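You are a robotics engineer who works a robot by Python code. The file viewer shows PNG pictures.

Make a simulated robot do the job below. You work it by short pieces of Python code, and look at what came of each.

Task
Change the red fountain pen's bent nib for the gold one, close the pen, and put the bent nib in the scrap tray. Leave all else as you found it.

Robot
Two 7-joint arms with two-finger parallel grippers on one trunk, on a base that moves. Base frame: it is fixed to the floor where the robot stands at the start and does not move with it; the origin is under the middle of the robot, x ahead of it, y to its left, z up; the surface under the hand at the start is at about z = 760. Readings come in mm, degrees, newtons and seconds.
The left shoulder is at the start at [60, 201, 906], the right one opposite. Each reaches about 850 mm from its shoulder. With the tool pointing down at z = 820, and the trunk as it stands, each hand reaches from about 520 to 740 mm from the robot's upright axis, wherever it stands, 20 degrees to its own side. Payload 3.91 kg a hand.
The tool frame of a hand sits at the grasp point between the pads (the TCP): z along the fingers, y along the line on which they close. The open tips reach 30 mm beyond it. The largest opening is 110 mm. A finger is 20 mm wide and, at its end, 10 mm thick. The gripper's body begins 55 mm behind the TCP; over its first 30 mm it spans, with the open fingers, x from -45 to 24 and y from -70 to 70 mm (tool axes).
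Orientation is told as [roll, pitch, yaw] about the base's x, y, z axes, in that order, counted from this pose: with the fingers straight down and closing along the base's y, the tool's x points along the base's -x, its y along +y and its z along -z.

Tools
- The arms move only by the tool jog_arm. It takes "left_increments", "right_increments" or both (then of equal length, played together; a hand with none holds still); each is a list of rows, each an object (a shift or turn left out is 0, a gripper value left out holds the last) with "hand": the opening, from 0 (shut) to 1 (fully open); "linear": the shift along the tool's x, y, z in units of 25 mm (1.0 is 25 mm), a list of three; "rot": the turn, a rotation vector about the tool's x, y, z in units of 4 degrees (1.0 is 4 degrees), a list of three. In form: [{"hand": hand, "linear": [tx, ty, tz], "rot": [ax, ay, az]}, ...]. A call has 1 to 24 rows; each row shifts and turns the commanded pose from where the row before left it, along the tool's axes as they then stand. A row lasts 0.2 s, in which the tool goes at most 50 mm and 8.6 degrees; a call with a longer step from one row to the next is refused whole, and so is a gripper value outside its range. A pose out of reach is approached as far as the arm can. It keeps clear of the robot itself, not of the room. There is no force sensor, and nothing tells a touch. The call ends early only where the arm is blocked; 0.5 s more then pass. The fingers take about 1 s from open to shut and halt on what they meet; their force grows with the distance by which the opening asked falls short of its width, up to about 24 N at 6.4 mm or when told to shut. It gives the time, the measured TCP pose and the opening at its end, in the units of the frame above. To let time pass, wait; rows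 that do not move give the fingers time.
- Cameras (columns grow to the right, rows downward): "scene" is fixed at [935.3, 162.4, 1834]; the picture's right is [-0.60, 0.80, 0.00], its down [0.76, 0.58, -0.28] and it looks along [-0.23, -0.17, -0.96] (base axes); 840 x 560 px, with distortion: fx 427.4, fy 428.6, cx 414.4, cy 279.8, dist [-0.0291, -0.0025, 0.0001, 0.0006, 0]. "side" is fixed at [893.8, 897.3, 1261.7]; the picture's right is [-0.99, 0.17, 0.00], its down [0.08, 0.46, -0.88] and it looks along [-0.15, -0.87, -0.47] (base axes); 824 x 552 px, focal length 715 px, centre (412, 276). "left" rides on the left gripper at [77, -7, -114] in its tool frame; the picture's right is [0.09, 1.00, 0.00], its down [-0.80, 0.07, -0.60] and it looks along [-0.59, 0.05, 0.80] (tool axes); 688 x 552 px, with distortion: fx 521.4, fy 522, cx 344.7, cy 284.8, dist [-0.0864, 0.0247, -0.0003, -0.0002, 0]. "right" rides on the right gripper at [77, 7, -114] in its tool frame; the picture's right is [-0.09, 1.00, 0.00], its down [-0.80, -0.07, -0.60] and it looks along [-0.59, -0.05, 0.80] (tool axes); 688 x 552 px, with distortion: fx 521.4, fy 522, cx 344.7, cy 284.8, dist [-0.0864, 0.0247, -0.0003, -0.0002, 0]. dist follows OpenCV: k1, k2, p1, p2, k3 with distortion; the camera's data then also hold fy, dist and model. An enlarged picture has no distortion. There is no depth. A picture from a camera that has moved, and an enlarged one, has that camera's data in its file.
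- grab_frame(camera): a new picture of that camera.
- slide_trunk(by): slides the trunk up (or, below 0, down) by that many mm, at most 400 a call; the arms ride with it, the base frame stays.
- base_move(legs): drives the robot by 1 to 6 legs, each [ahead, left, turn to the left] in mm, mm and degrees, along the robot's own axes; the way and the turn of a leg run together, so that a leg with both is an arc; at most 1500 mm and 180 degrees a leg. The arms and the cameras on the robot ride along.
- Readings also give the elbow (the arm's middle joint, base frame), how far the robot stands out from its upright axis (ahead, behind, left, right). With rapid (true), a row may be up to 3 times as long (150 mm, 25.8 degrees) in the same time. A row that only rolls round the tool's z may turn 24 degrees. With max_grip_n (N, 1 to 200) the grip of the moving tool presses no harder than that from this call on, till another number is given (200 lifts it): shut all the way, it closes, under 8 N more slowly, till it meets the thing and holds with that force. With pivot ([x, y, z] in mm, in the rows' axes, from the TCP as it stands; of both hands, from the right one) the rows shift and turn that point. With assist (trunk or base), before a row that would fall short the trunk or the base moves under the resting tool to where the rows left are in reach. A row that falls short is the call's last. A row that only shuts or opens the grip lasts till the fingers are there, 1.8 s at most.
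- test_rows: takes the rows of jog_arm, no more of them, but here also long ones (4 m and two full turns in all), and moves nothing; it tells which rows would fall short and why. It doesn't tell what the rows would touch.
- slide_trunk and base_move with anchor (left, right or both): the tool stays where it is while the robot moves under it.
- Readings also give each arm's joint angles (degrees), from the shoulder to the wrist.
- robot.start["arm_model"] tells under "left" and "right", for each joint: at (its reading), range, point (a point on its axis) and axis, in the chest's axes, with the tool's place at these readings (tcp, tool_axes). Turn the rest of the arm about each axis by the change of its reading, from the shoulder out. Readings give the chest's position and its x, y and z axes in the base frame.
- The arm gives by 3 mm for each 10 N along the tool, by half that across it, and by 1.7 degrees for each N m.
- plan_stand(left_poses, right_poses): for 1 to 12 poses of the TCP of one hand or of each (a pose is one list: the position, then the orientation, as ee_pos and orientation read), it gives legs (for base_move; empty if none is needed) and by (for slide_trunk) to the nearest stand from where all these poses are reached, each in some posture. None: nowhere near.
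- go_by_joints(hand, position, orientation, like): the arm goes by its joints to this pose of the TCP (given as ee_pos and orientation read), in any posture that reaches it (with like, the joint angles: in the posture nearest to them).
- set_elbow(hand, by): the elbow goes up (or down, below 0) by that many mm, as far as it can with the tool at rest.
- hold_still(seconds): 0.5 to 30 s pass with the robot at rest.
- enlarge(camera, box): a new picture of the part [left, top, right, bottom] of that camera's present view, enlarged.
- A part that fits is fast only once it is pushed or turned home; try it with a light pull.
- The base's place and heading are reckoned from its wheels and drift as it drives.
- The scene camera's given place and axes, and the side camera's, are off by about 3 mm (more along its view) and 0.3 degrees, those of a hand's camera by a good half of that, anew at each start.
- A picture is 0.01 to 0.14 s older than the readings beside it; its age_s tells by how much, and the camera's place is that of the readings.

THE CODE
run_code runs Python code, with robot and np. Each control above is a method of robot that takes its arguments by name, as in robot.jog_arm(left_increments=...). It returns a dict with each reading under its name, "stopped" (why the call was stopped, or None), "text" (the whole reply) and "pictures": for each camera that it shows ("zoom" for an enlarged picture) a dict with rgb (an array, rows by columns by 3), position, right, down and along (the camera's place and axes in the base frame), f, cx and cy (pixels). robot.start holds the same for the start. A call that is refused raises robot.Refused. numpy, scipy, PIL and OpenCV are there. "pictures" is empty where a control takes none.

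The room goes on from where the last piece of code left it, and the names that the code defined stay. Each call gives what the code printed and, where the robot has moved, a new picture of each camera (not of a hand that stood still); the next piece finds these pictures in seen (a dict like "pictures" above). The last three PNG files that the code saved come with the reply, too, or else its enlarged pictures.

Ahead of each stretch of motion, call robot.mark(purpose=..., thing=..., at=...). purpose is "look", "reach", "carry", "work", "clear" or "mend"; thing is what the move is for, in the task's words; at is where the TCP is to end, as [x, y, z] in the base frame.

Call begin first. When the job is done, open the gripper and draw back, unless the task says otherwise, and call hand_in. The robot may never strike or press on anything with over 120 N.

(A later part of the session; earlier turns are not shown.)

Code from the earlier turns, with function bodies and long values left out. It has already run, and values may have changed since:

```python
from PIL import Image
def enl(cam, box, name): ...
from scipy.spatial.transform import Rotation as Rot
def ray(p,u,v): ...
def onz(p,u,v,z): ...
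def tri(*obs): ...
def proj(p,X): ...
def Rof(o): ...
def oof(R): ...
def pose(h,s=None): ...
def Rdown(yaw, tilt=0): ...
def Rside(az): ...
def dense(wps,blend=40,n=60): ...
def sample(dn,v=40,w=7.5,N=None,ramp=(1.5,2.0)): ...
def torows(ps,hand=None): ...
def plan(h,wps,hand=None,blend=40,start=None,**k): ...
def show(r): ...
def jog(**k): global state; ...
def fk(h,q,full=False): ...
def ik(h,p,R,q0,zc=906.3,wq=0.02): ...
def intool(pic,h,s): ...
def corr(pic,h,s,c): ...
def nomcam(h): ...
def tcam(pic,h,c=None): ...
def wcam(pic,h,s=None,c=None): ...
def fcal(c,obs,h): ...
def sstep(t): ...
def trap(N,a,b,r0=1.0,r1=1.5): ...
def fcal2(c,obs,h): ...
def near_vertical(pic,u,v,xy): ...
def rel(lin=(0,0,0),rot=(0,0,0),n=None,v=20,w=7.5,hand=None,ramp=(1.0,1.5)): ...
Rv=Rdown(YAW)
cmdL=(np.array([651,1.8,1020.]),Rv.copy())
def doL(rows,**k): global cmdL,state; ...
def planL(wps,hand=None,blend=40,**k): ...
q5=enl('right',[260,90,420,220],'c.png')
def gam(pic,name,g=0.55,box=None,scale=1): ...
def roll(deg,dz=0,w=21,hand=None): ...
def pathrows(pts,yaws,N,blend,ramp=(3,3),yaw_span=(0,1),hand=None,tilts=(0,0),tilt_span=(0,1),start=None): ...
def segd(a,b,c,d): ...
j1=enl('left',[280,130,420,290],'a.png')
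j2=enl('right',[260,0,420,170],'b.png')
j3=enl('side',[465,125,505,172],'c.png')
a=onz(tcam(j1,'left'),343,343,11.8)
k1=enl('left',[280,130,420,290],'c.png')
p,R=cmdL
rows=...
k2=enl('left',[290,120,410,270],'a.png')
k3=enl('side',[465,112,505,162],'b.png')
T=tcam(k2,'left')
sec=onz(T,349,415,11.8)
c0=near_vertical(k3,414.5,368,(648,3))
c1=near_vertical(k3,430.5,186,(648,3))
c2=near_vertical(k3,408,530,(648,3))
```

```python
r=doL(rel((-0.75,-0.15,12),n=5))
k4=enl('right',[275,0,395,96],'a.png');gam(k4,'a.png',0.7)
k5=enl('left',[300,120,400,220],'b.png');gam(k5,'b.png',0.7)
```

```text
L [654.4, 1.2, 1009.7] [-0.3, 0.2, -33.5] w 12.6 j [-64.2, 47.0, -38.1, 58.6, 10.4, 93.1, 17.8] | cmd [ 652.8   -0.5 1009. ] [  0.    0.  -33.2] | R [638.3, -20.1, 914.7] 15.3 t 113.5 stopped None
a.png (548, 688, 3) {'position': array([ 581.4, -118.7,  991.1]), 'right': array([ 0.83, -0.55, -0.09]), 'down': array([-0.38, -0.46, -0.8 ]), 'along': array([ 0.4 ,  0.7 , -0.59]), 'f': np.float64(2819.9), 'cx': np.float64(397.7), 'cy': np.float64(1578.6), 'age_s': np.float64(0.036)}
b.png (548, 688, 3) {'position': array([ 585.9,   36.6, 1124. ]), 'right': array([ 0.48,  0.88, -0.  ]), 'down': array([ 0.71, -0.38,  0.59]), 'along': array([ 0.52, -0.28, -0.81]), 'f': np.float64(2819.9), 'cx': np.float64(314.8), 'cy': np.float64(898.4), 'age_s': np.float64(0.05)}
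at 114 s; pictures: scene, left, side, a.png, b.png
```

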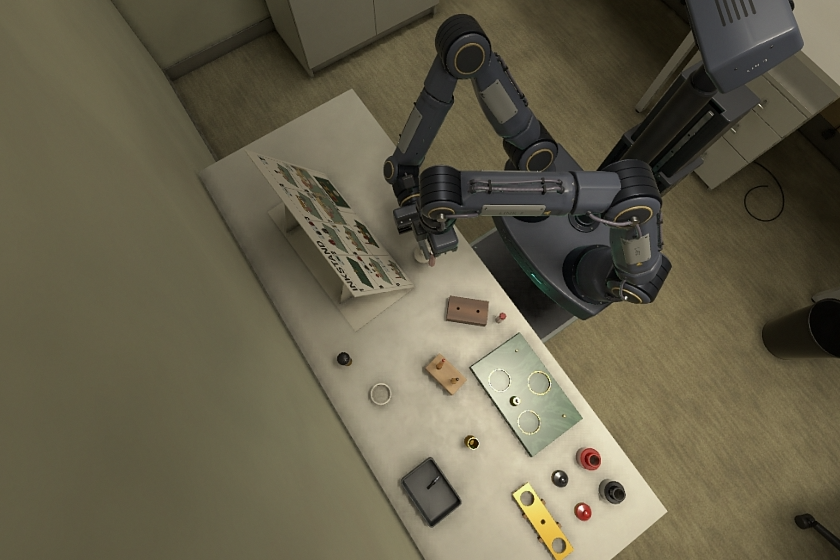

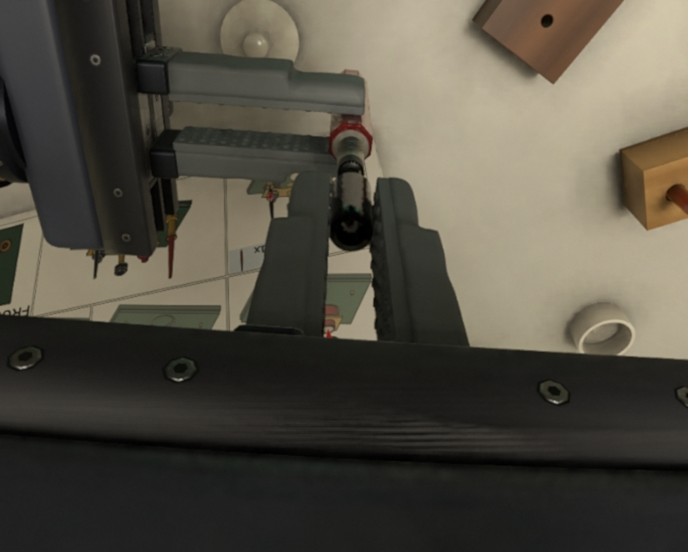

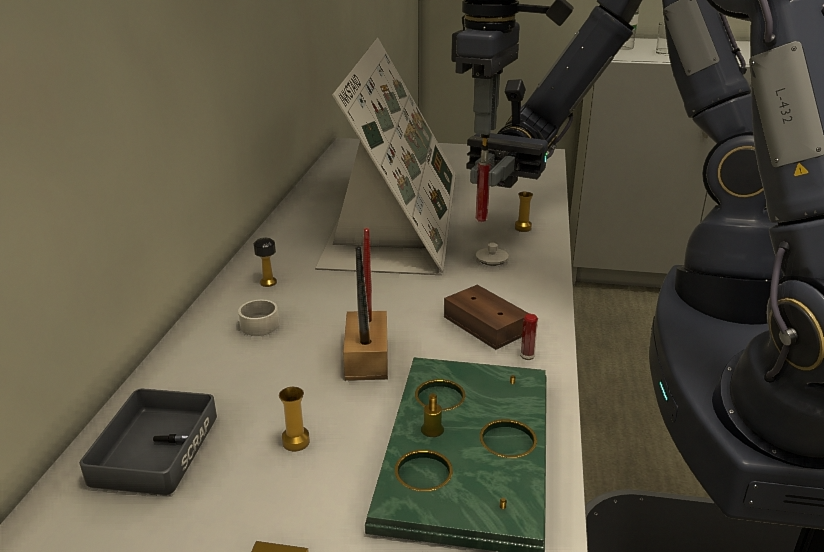

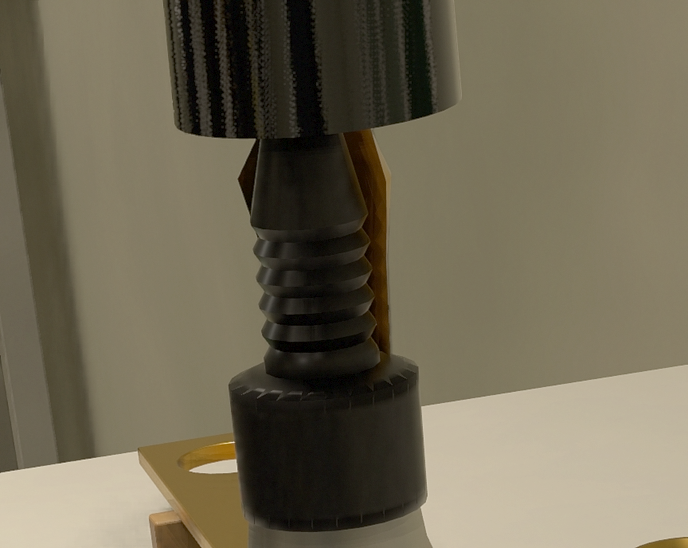

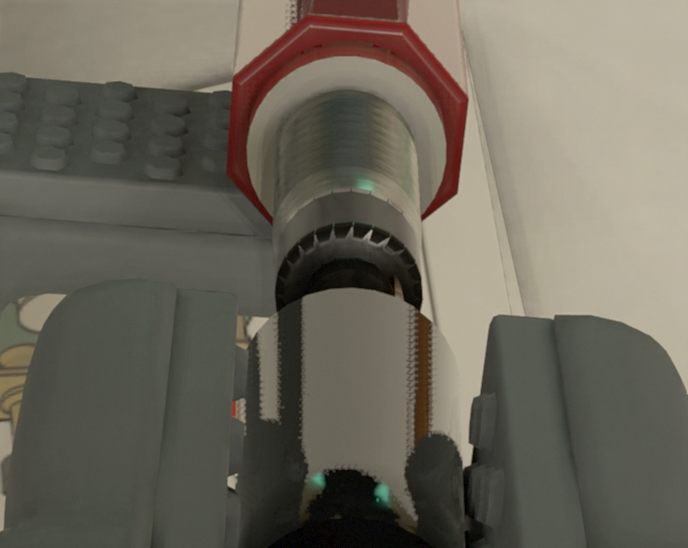

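```python
T=tcam(k4,'right')
print('sec',(onz(T,175,126,24.5)+onz(T,462,98,24.5))/2,'collar',(onz(T,229,388,24.5)+onz(T,419,372,24.5))/2)
T=tcam(k5,'left')
print('sec',(onz(T,246,400,37.5)+onz(T,459,410,37.5))/2,'collar',(onz(T,276,290,49.5)+onz(T,422,297,49.5))/2,'ring',(onz(T,247,148,71)+onz(T,448,160,71))/2)
```

```text
sec [56.98  1.1  24.5 ] collar [45.61  0.2  24.5 ]
sec [-0.01  0.21 37.5 ] collar [ 1.53 -0.03 49.5 ] ring [ 1.92  0.03 71.  ]
at 114 s; pictures: none, as the robot has not moved
```

```python
robot.mark(purpose="work",thing="screw the grip section back on",at=[652.3,0,975.5])
r=doL([dict(linear=[0.65/25,-0.15/25,1.0/25])]+rel((0,0,15),n=6))
k6=enl('right',[275,40,395,136],'a.png');gam(k6,'a.png',0.7)
k7=enl('left',[280,130,420,290],'b.png');gam(k7,'b.png',0.7)
```

```text
L [652.5, 0.4, 992.8] [-0.3, 0.2, -33.5] w 12.6 j [-64.5, 46.8, -37.9, 61.9, 10.3, 89.9, 17.7] | cmd [652.2  -0.3 993. ] [  0.    0.  -33.2] | R [638.3, -20.1, 914.7] 15.3 t 115.2 stopped None
a.png (548, 688, 3) {'position': array([ 581.3, -118.7,  991.1]), 'right': array([ 0.83, -0.55, -0.09]), 'down': array([-0.38, -0.46, -0.8 ]), 'along': array([ 0.4 ,  0.7 , -0.59]), 'f': np.float64(2864.8), 'cx': np.float64(398.4), 'cy': np.float64(1370.0), 'age_s': np.float64(0.033)}
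b.png (548, 688, 3) {'position': array([ 584.4,   37.8, 1107.7]), 'right': array([ 0.48,  0.88, -0.  ]), 'down': array([ 0.71, -0.38,  0.59]), 'along': array([ 0.52, -0.28, -0.81]), 'f': np.float64(1772.1), 'cx': np.float64(325.7), 'cy': np.float64(530.1), 'age_s': np.float64(0.047)}
at 115 s; pictures: scene, left, side, a.png, b.png
```

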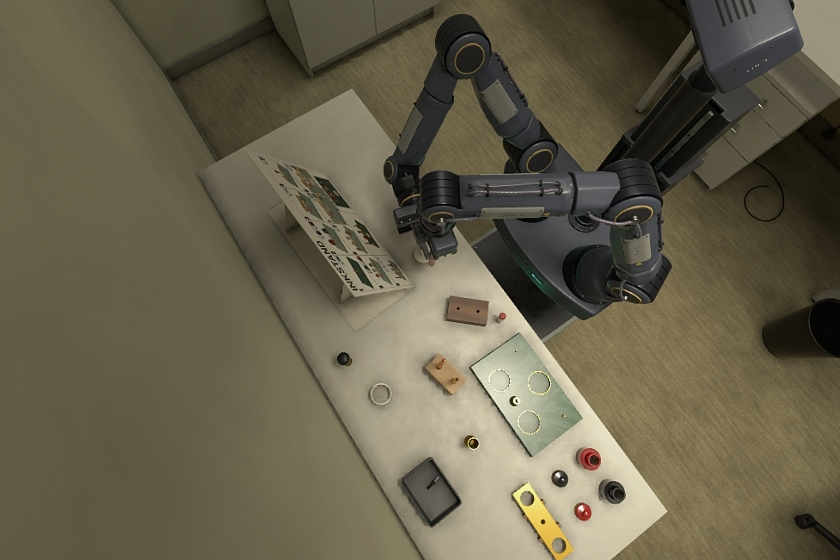

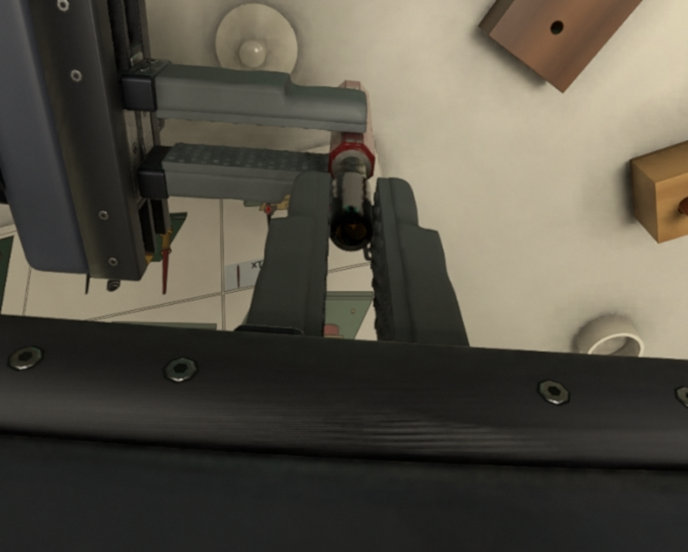

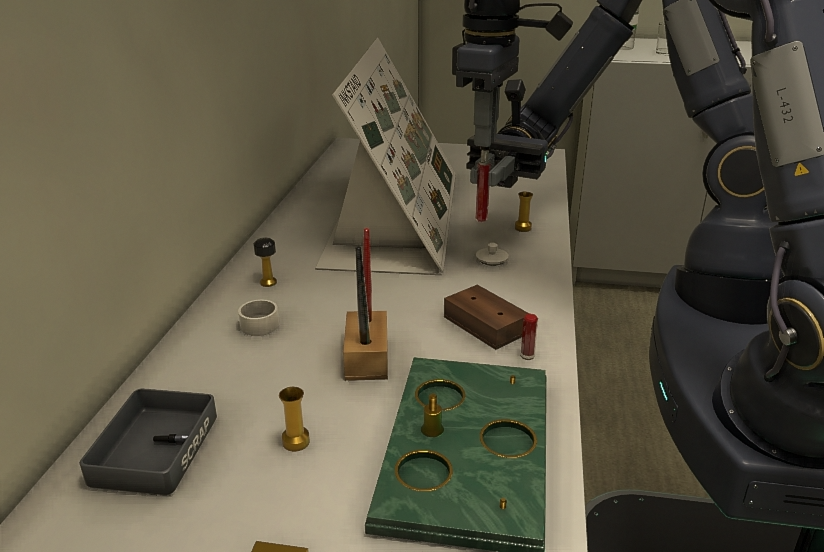

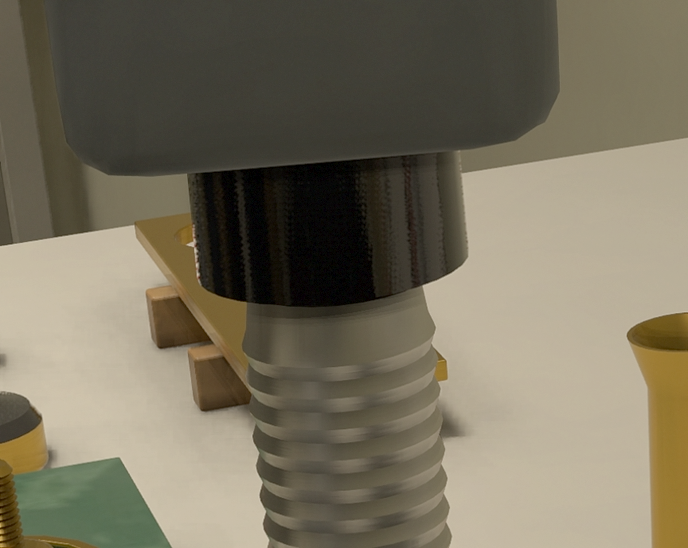

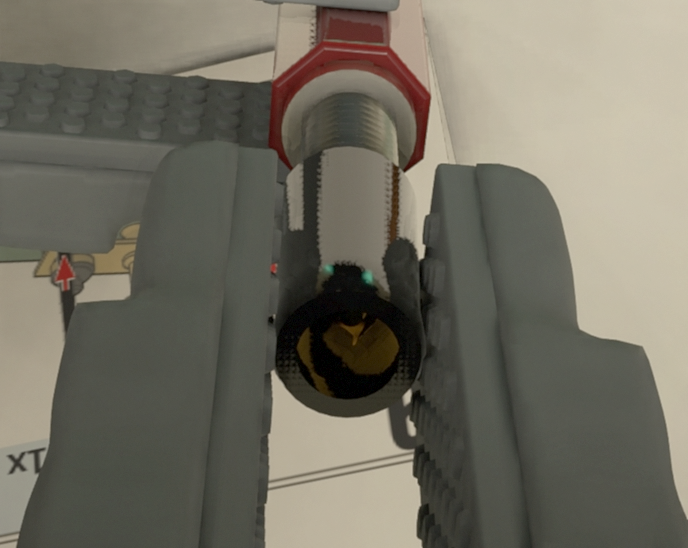

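```python
T=tcam(k6,'right');print('sec',(onz(T,198,280,24.5)+onz(T,468,257,24.5))/2)
def screw(deg,dz,e=(0,0),w=20):
    N=int(np.ceil(abs(deg)/w+1.5));f=trap(N,0,N,1.5,1.5);e=np.array([e[0],e[1],0.])
    ps=[]
    for t in f:
        R=Rot.from_euler('z',deg*t,degrees=True).as_matrix();ps.append((e-R@e+[0,0,dz*t],R))
    return torows(ps)
r=doL(rel((0,0,15),n=6,ramp=(1,3)))
k8=enl('right',[295,95,385,171],'a.png');gam(k8,'a.png')
```

```text
sec [40.35  0.1  24.5 ]
L [652.7, -0.2, 978.5] [-0.3, 0.2, -33.5] w 12.6 j [-64.6, 47.0, -37.7, 64.4, 10.3, 87.4, 17.6] | cmd [652.2  -0.3 978. ] [  0.    0.  -33.2] | R [638.1, -20.3, 914.2] 15.3 t 116.9 stopped None
a.png (548, 688, 3) {'position': array([ 581.2, -118.9,  990.8]), 'right': array([ 0.83, -0.55, -0.09]), 'down': array([-0.39, -0.46, -0.8 ]), 'along': array([ 0.4 ,  0.7 , -0.59]), 'f': np.float64(3676.8), 'cx': np.float64(377.4), 'cy': np.float64(1352.2), 'age_s': np.float64(0.046)}
at 117 s; pictures: scene, right, left, side, a.png
```

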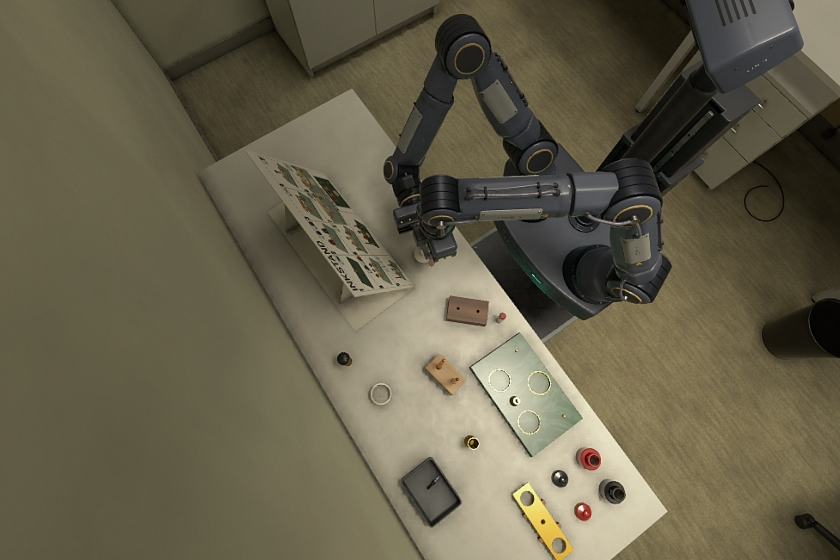

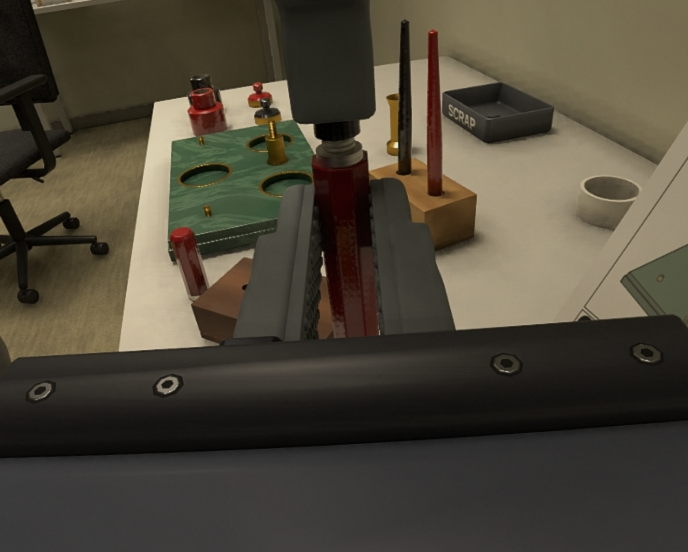

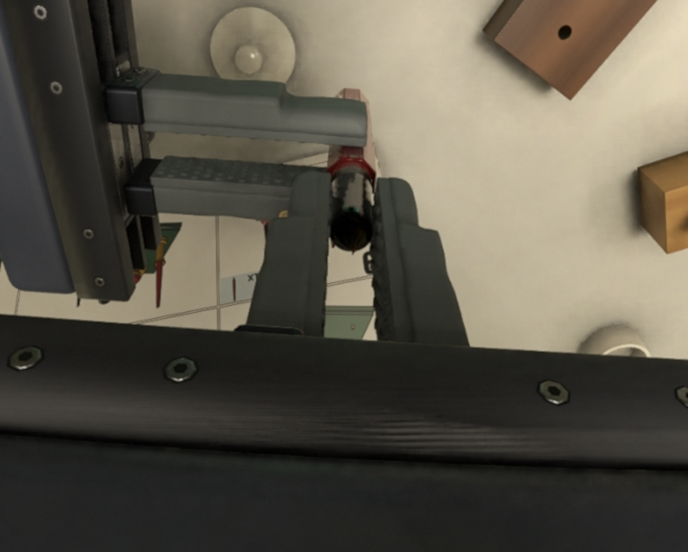

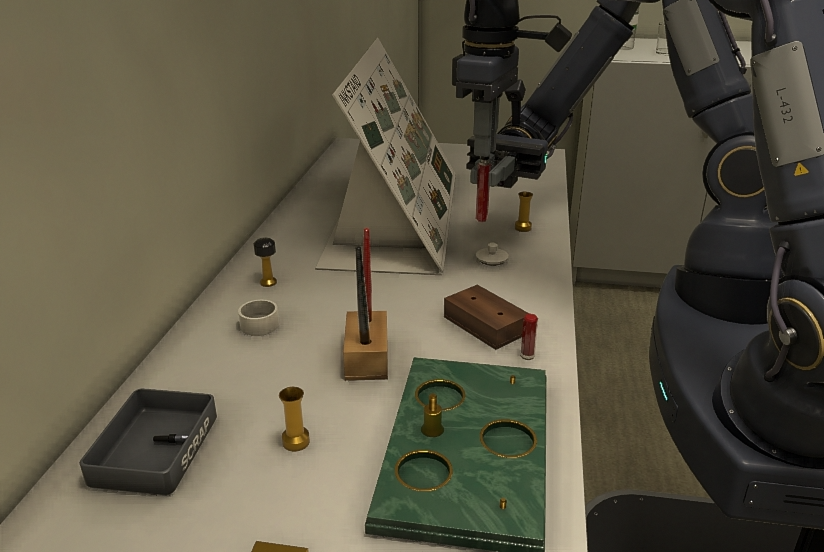

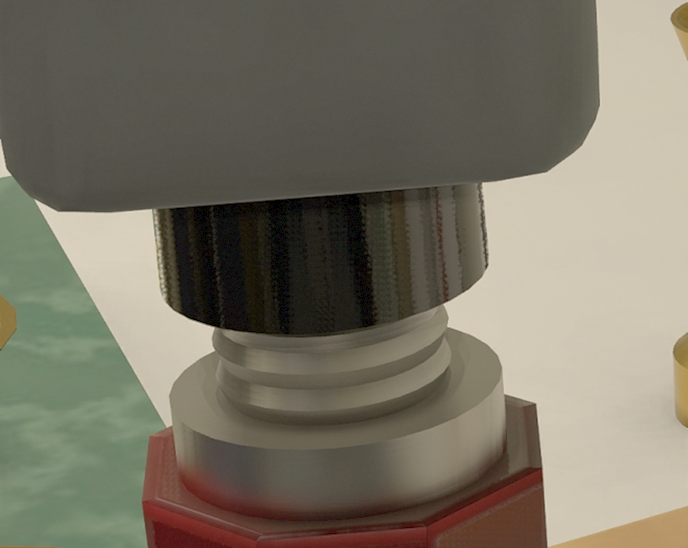

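```python
r=doL(screw(190,1.3,e=(0.4,0),w=18))
k9=enl('right',[295,95,385,171],'a.png');gam(k9,'a.png')
k10=enl('left',[280,130,420,290],'b.png');gam(k10,'b.png',0.7)
```

```text
L [652.0, 2.3, 979.0] [0.2, 0.3, 136.6] w 12.6 j [-43.5, 42.0, 4.0, 65.1, -16.2, 87.6, -155.3] | cmd [651.6   0.2 976.7] [  0.    0.  136.8] | R [638.0, -20.0, 914.3] 15.3 t 120.0 stopped None
a.png (548, 688, 3) {'position': array([ 581.1, -117.9,  991.1]), 'right': array([ 0.83, -0.55, -0.09]), 'down': array([-0.39, -0.46, -0.8 ]), 'along': array([ 0.4 ,  0.7 , -0.59]), 'f': np.float64(3676.8), 'cx': np.float64(377.4), 'cy': np.float64(1352.2), 'age_s': np.float64(0.04)}
b.png (548, 688, 3) {'position': array([ 712.4,  -47.2, 1092. ]), 'right': array([-0.62, -0.78,  0.  ]), 'down': array([-0.63,  0.5 ,  0.59]), 'along': array([-0.47,  0.36, -0.81]), 'f': np.float64(1772.1), 'cx': np.float64(325.7), 'cy': np.float64(530.1), 'age_s': np.float64(0.054)}
at 120 s; pictures: scene, right, left, side, a.png, b.png
```

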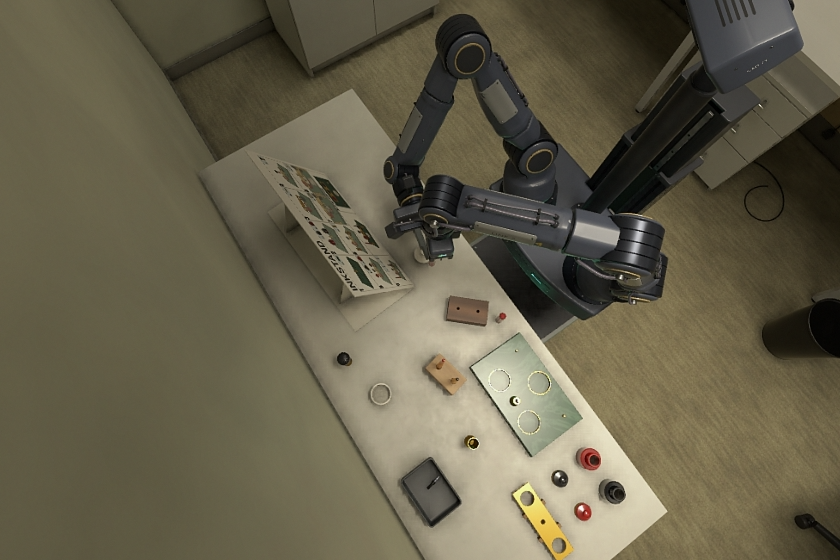

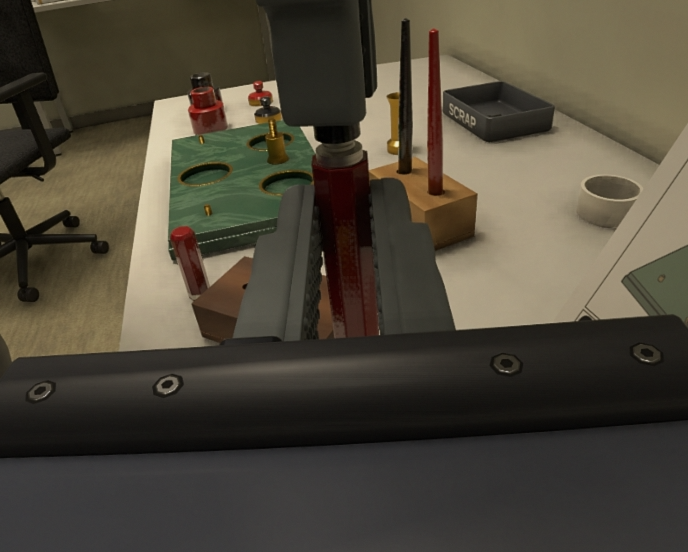

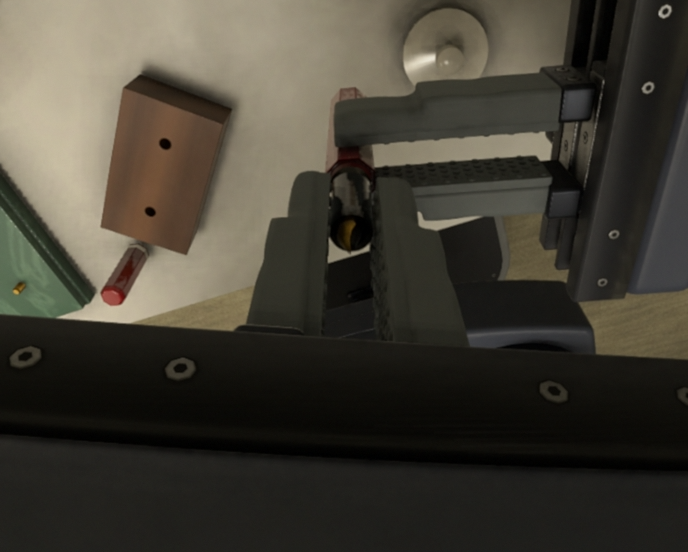

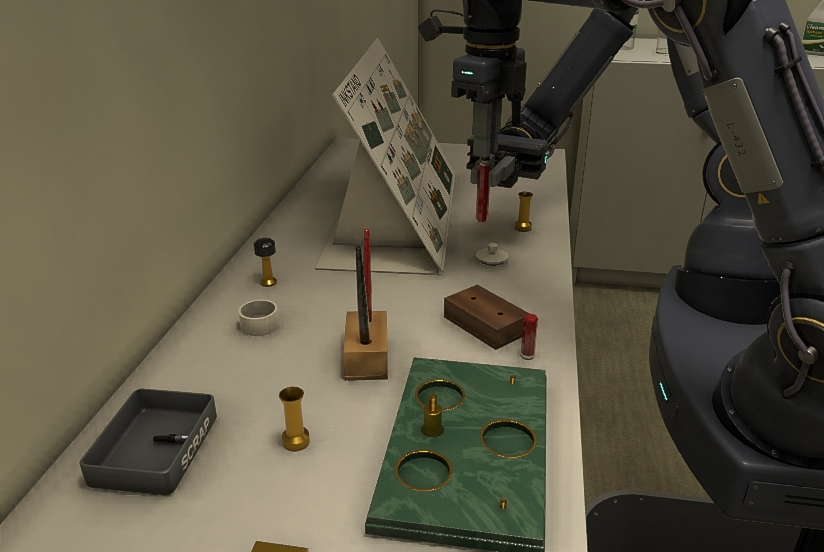

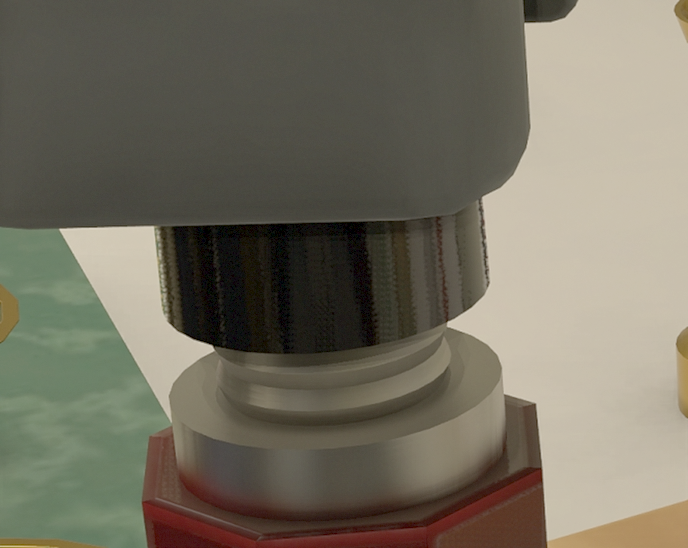

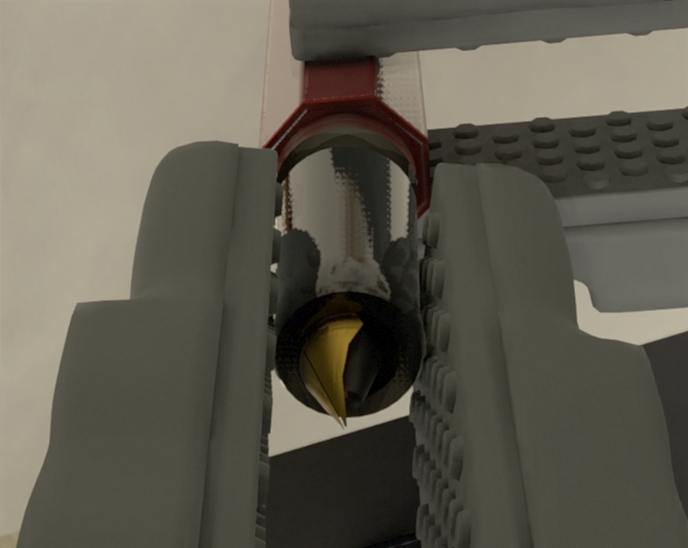

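```python
r=doL([dict(hand=0.22)]+roll(-312,dz=-1.5))
k11=enl('left',[280,130,420,290],'a.png');gam(k11,'a.png',0.7)
r=doL([dict(hand=0.0)]+screw(312,1.6))
k12=enl('right',[295,105,385,181],'b.png');gam(k12,'b.png')
r=doL([dict(hand=0.22)]+roll(-312,dz=-0.2))
r=doL([dict(hand=0.0)]+screw(312,1.6))
k13=enl('right',[295,105,385,181],'c.png');gam(k13,'c.png')
```

```text
L [653.1, 0.8, 980.4] [0.1, 0.0, 88.9] w 24.3 j [-74.8, 56.8, -65.4, 64.6, 31.0, 92.1, 127.1] | cmd [651.6   0.2 978.2] [ 0.   0.  88.8] | R [638.3, -20.0, 914.6] 15.3 t 124.4 stopped None
a.png (548, 688, 3) {'position': array([ 657.2,  -75.9, 1093.1]), 'right': array([-1.  , -0.07,  0.  ]), 'down': array([-0.05,  0.8 ,  0.59]), 'along': array([-0.04,  0.59, -0.8 ]), 'f': np.float64(1772.1), 'cx': np.float64(325.7), 'cy': np.float64(530.1), 'age_s': np.float64(0.028)}
L [652.2, 1.1, 978.2] [-0.1, 0.4, 136.9] w 12.1 j [-43.4, 42.1, 4.2, 65.3, -16.5, 87.5, -154.8] | cmd [651.6   0.2 976.6] [  0.    0.  136.8] | R [638.0, -19.8, 914.9] 15.3 t 129.0 stopped None
b.png (548, 688, 3) {'position': array([ 580.8, -117.6,  990.7]), 'right': array([ 0.83, -0.55, -0.08]), 'down': array([-0.38, -0.46, -0.8 ]), 'along': array([ 0.4 ,  0.7 , -0.59]), 'f': np.float64(3689.4), 'cx': np.float64(377.6), 'cy': np.float64(1283.8), 'age_s': np.float64(0.038)}
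L [652.0, 1.4, 977.7] [-0.1, 0.1, 89.0] w 24.2 j [-75.2, 57.1, -66.2, 65.3, 31.6, 91.8, 126.7] | cmd [651.6   0.2 976.8] [ 0.   0.  88.8] | R [638.3, -20.1, 914.7] 15.3 t 133.5 stopped None
L [652.9, 0.6, 976.4] [0.1, 0.1, 136.6] w 12.2 j [-43.1, 42.2, 4.6, 65.4, -16.7, 87.5, -155.0] | cmd [651.6   0.2 975.2] [  0.    0.  136.8] | R [638.2, -20.2, 914.5] 15.3 t 138.3 stopped None
c.png (548, 688, 3) {'position': array([ 581. , -118. ,  990.3]), 'right': array([ 0.83, -0.55, -0.09]), 'down': array([-0.39, -0.46, -0.8 ]), 'along': array([ 0.4 ,  0.7 , -0.59]), 'f': np.float64(3689.4), 'cx': np.float64(377.6), 'cy': np.float64(1283.8), 'age_s': np.float64(0.053)}
at 138 s; pictures: scene, right, side, a.png, b.png, c.png
```

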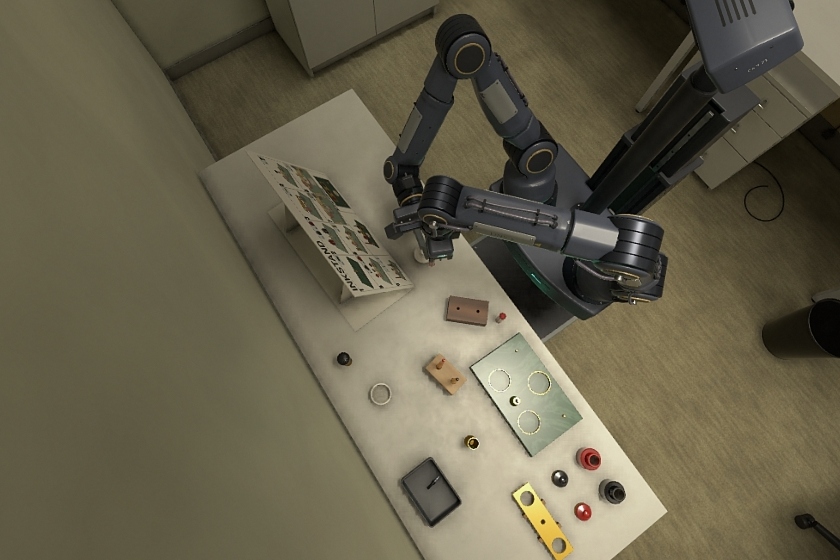

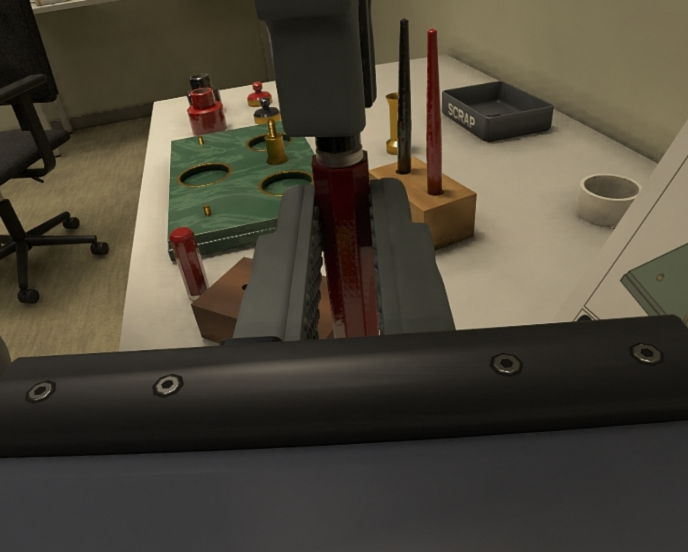

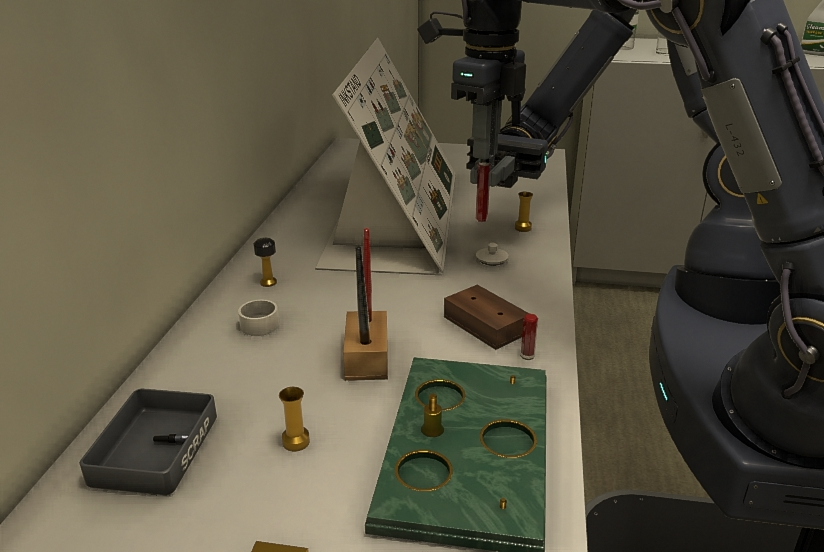

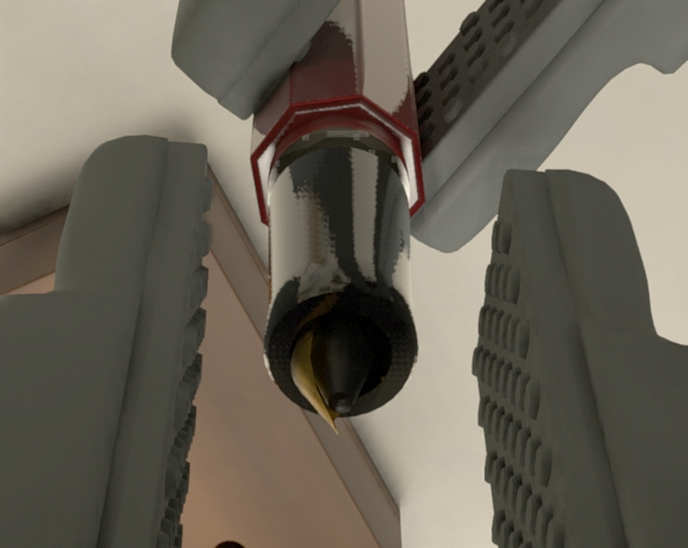

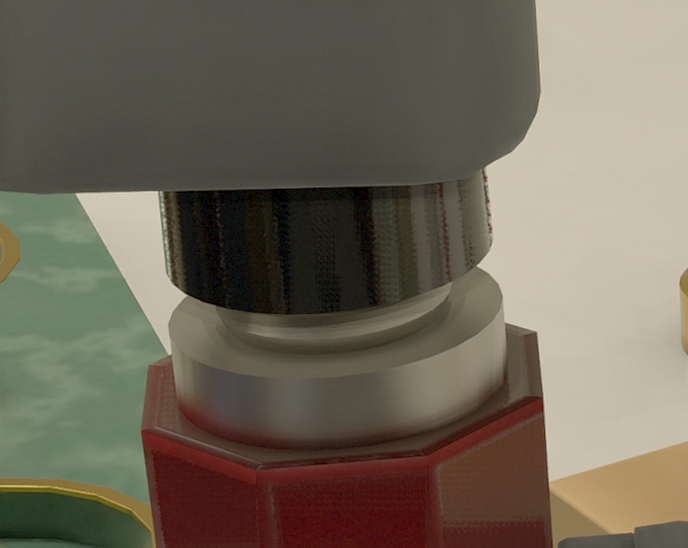

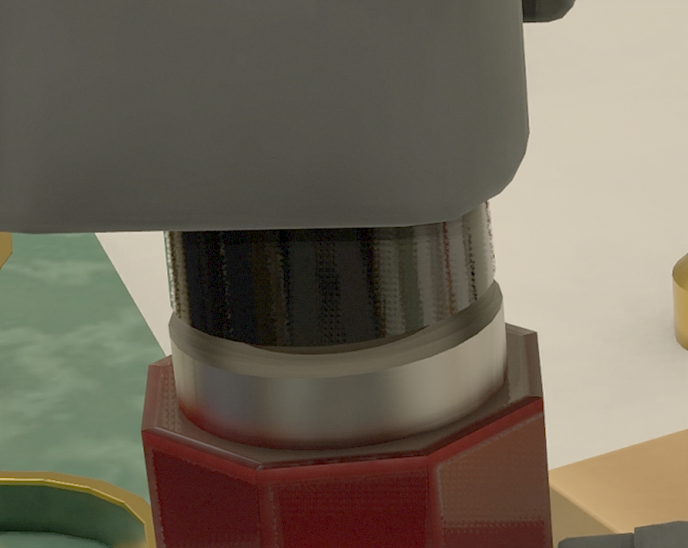

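```python
r=doL([dict(hand=0.22)]+roll(-298,dz=-0.2))
steps=[7,17]+[20]*10+[17,13,10,8,7,6,5,4,3,1];print(sum(steps),len(steps))
r=doL([dict(hand=0.0)]+[dict(linear=[0,0,1.45*s_/298/25],rot=[0,0,s_/4]) for s_ in steps])
k14=enl('right',[295,105,385,181],'a.png');gam(k14,'a.png')
k15=robot.enlarge(camera='right',box=[260,90,420,220])['pictures']['zoom']
Image.fromarray(np.vstack([gam(q5,None,box=(210,210,480,350),scale=3),gam(k15,None,box=(210,210,480,350),scale=3)])).save('b.png')
k16=enl('left',[280,130,420,290],'c.png');gam(k16,'c.png',0.7)
```

```text
L [653.2, 0.3, 976.4] [0.0, 0.0, 74.8] w 24.3 j [-74.3, 55.8, -62.9, 65.1, 29.0, 90.8, 114.1] | cmd [651.6   0.2 975.4] [ 0.   0.  74.8] | R [638.4, -20.0, 914.7] 15.3 t 142.4 stopped None
298 22
L [650.9, 2.3, 973.9] [0.0, 0.3, 136.6] w 12.0 j [-43.6, 42.0, 3.9, 66.0, -16.4, 86.9, -155.1] | cmd [651.6   0.2 973.9] [  0.    0.  136.8] | R [638.1, -20.5, 914.3] 15.3 t 147.8 stopped None
a.png (548, 688, 3) {'position': array([ 579.6, -119. ,  991.6]), 'right': array([ 0.83, -0.55, -0.09]), 'down': array([-0.39, -0.46, -0.8 ]), 'along': array([ 0.4 ,  0.7 , -0.59]), 'f': np.float64(3689.4), 'cx': np.float64(377.6), 'cy': np.float64(1283.8), 'age_s': np.float64(0.034)}
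c.png (548, 688, 3) {'position': array([ 710.9,  -45.9, 1088.3]), 'right': array([-0.62, -0.78, -0.  ]), 'down': array([-0.63,  0.5 ,  0.59]), 'along': array([-0.46,  0.37, -0.81]), 'f': np.float64(1772.1), 'cx': np.float64(325.7), 'cy': np.float64(530.1), 'age_s': np.float64(0.048)}
at 148 s; pictures: scene, right, side, a.png, b.png, c.png
```

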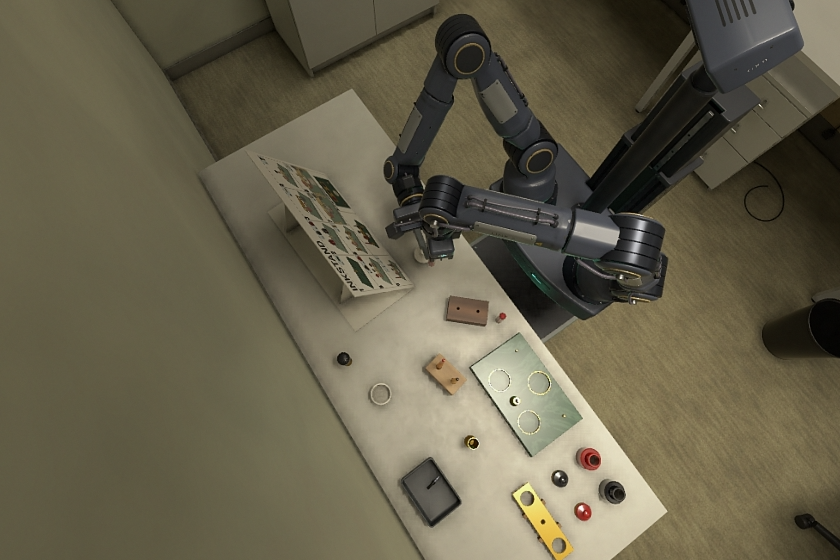

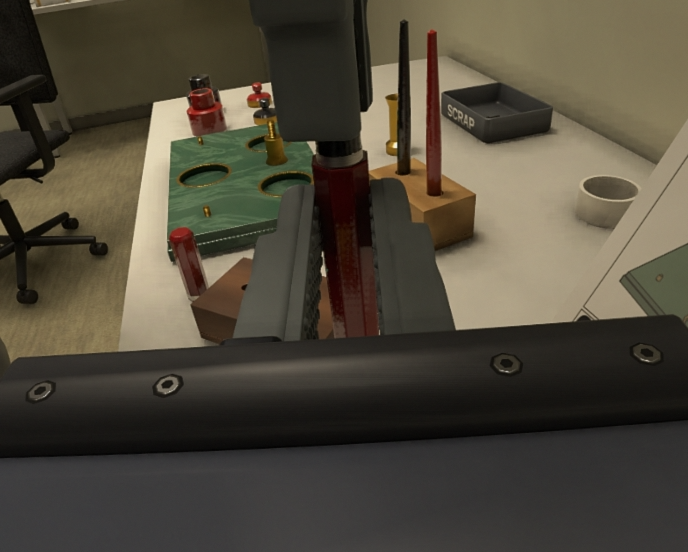

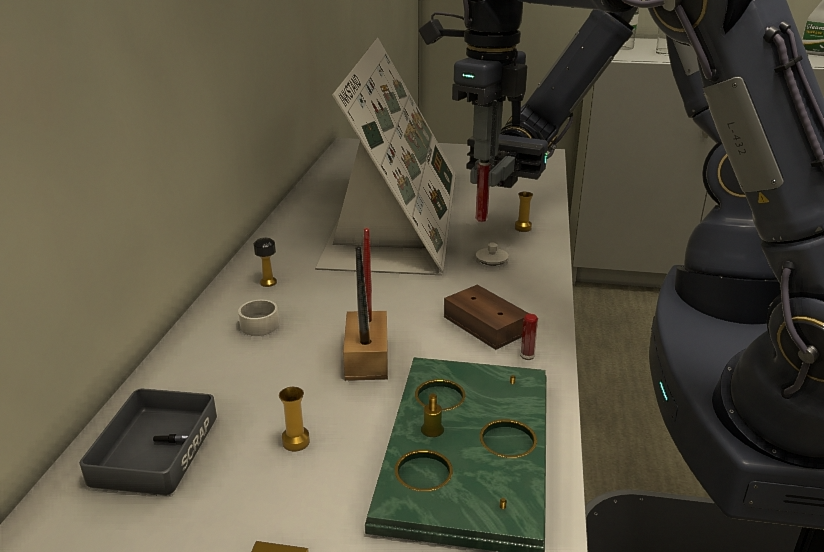

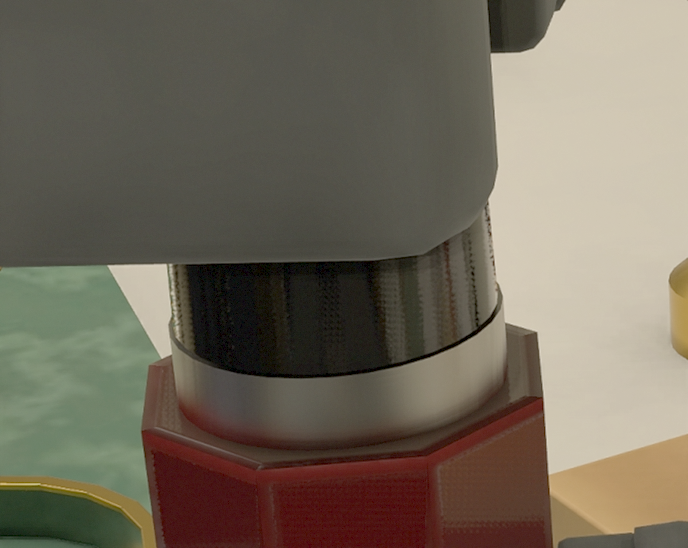

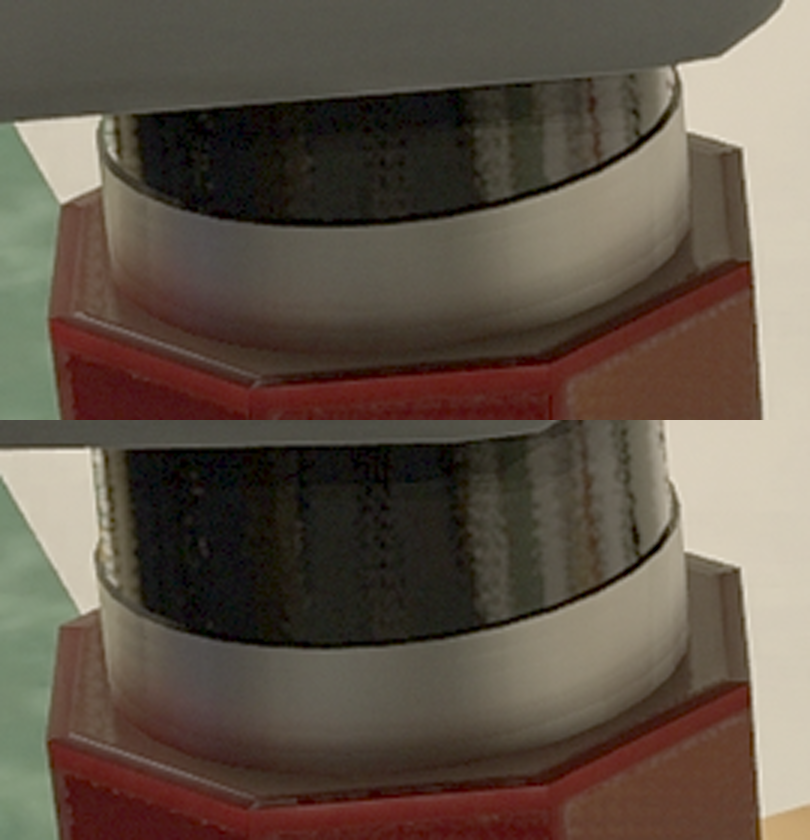

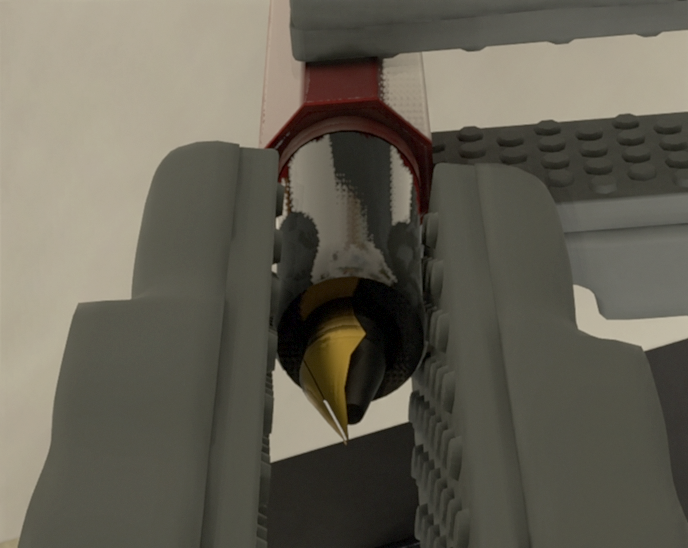

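```python
robot.mark(purpose="clear",thing="pen's grip section",at=[651.6,0,1025])
r=doL([dict(hand=0.28)])
robot.mark(purpose="reach",thing="pen's cap",at=[641.6,213,822])
p,R=cmdL
rows,out=pathrows([(p[0],p[1],1040),(646,130,1030),(641.6,213,920),(641.6,213,822)],(-223.2,-33.2),24,[20,70,50],ramp=(2,5),yaw_span=(0,0.86))
print([(p_.round(0).tolist(),round(oof(R_)[2])) for p_,R_ in out])
print(robot.test_rows(left_increments=rows)['text'])
try:
    r=doL(rows)
    e1=enl('left',[255,125,455,345],'a.png');gam(e1,'a.png',0.7)
    e2=enl('right',[260,0,420,190],'b.png');gam(e2,'b.png',0.7)
    e3=enl('side',[465,125,505,172],'c.png');gam(e3,'c.png',0.7)
except robot.Refused as ex: print('refused',ex)
```

```text
L [652.6, 0.7, 974.8] [0.0, 0.3, 136.6] w 30.9 j [-43.5, 42.1, 3.9, 65.8, -16.4, 87.0, -155.2] | cmd [651.6   0.2 973.9] [  0.    0.  136.8] | R [638.3, -19.8, 914.7] 15.3 t 148.6 stopped None
max step 20.1 10.2
[([652.0, 0.0, 974.0], 137), ([652.0, 0.0, 979.0], 139), ([652.0, 0.0, 994.0], 147), ([652.0, 0.0, 1014.0], 157), ([651.0, 4.0, 1034.0], 167), ([651.0, 23.0, 1038.0], 178), ([650.0, 43.0, 1037.0], -172), ([649.0, 63.0, 1035.0], -162), ([648.0, 83.0, 1033.0], -152), ([647.0, 102.0, 1027.0], -142), ([646.0, 121.0, 1019.0], -131), ([646.0, 138.0, 1009.0], -121), ([645.0, 153.0, 996.0], -111), ([644.0, 167.0, 981.0], -101), ([643.0, 179.0, 965.0], -91), ([643.0, 191.0, 949.0], -80), ([642.0, 200.0, 931.0], -70), ([642.0, 207.0, 912.0], -60), ([642.0, 211.0, 892.0], -50), ([642.0, 213.0, 872.0], -40), ([642.0, 213.0, 854.0], -34), ([642.0, 213.0, 840.0], -33), ([642.0, 213.0, 830.0], -33), ([642.0, 213.0, 824.0], -33), ([642.0, 213.0, 822.0], -33)]
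every row is in reach
refused row 3 steps farther than a row can; nothing moved
at 149 s; pictures: scene, right, left, side
```

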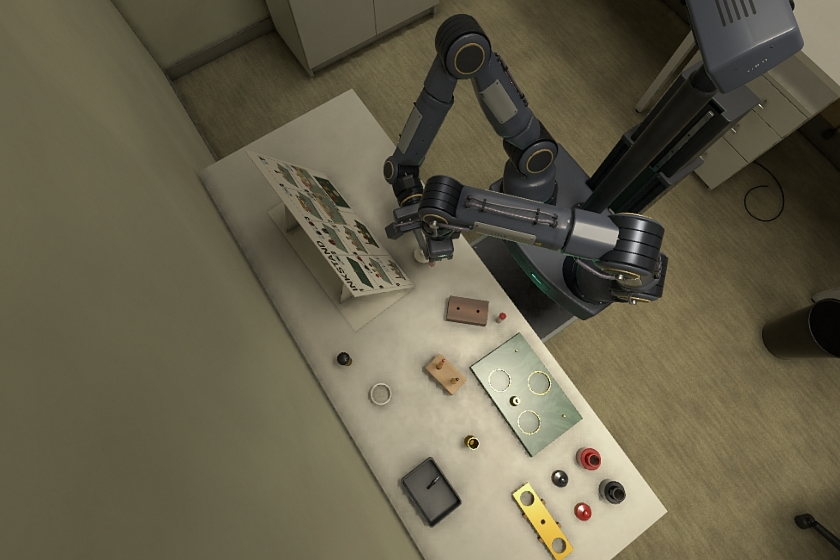

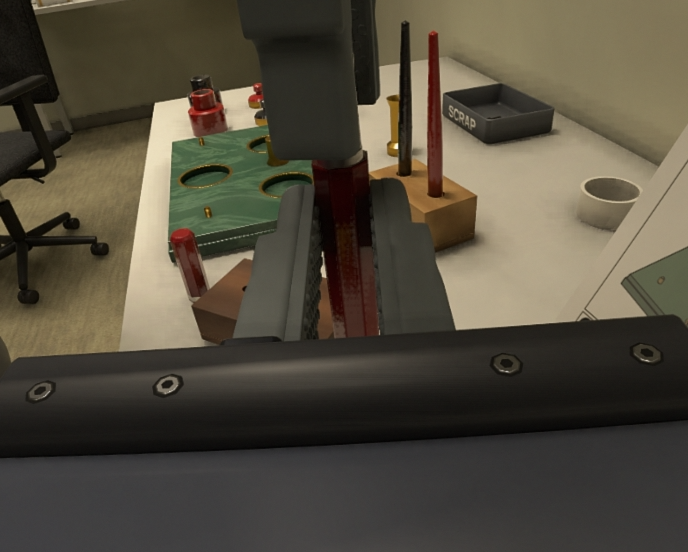

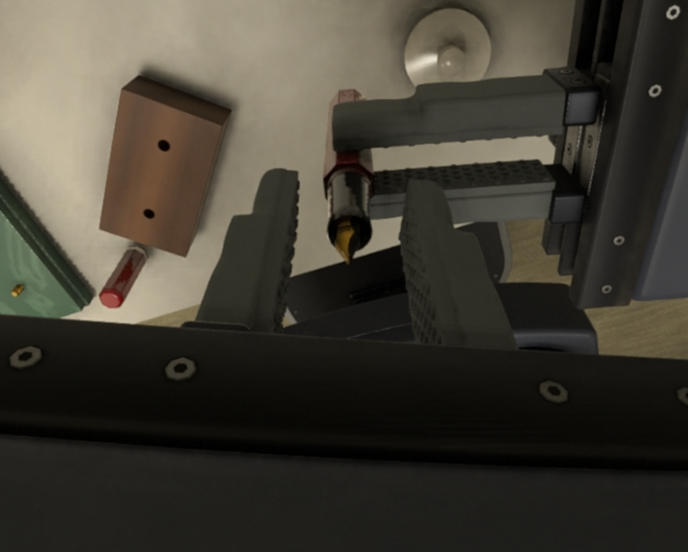

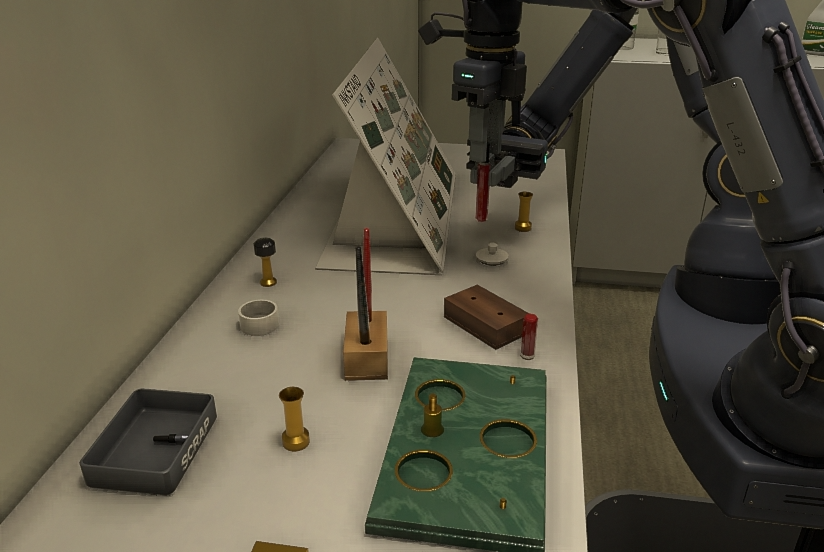

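```python
p,R=cmdL
N=24
dn=dense([(p,np.eye(3))]+[(np.array(q_,float),np.eye(3)) for q_ in [(p[0],p[1],1035),(646,120,1025),(641.6,213,930),(641.6,213,860)]],[20,70,45])
ps=sample(dn,N=N,ramp=(2,4));f=trap(N,0,N,1.5,1.9)
rows=torows([(ps[i][0],Rdown(-223.2+190*f[i])) for i in range(N+1)])
print(max(np.linalg.norm(r_['rot'])*4 for r_ in rows))
r=doL(rows)
e1=enl('left',[255,105,455,285],'a.png');gam(e1,'a.png',0.7)
e2=enl('right',[260,0,420,190],'b.png');gam(e2,'b.png',0.7)
e3=enl('side',[465,125,505,172],'c.png');gam(e3,'c.png',0.7)
```

```text
8.520179372197338
L [642.9, 214.1, 860.3] [-0.1, -0.3, -33.2] w 30.9 j [-57.4, 19.4, -35.8, 115.8, -8.8, 56.0, 13.2] | cmd [641.6 213.  860. ] [  0.    0.  -33.2] | R [638.4, -19.6, 914.8] 15.3 t 153.7 stopped None
a.png (548, 688, 3) {'position': array([573.9, 251.1, 973.6]), 'right': array([ 0.47,  0.88, -0.  ]), 'down': array([ 0.71, -0.37,  0.6 ]), 'along': array([ 0.53, -0.28, -0.8 ]), 'f': np.float64(1567.4), 'cx': np.float64(312.3), 'cy': np.float64(547.2), 'age_s': np.float64(0.036)}
b.png (548, 688, 3) {'position': array([ 582.5, -117.6,  991. ]), 'right': array([ 0.83, -0.55, -0.09]), 'down': array([-0.39, -0.46, -0.8 ]), 'along': array([ 0.4 ,  0.7 , -0.59]), 'f': np.float64(1449.0), 'cx': np.float64(357.3), 'cy': np.float64(811.6), 'age_s': np.float64(0.022)}
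c.png (552, 824, 3) {'position': array([ 893.8,  897.3, 1261.7]), 'right': array([-0.99,  0.17,  0.  ]), 'down': array([ 0.08,  0.46, -0.88]), 'along': array([-0.15, -0.87, -0.47]), 'f': np.float64(8398.0), 'cx': np.float64(-445.4), 'cy': np.float64(1773.4), 'age_s': np.float64(0.024)}
at 154 s; pictures: scene, right, left, side, a.png, b.png, c.png
```

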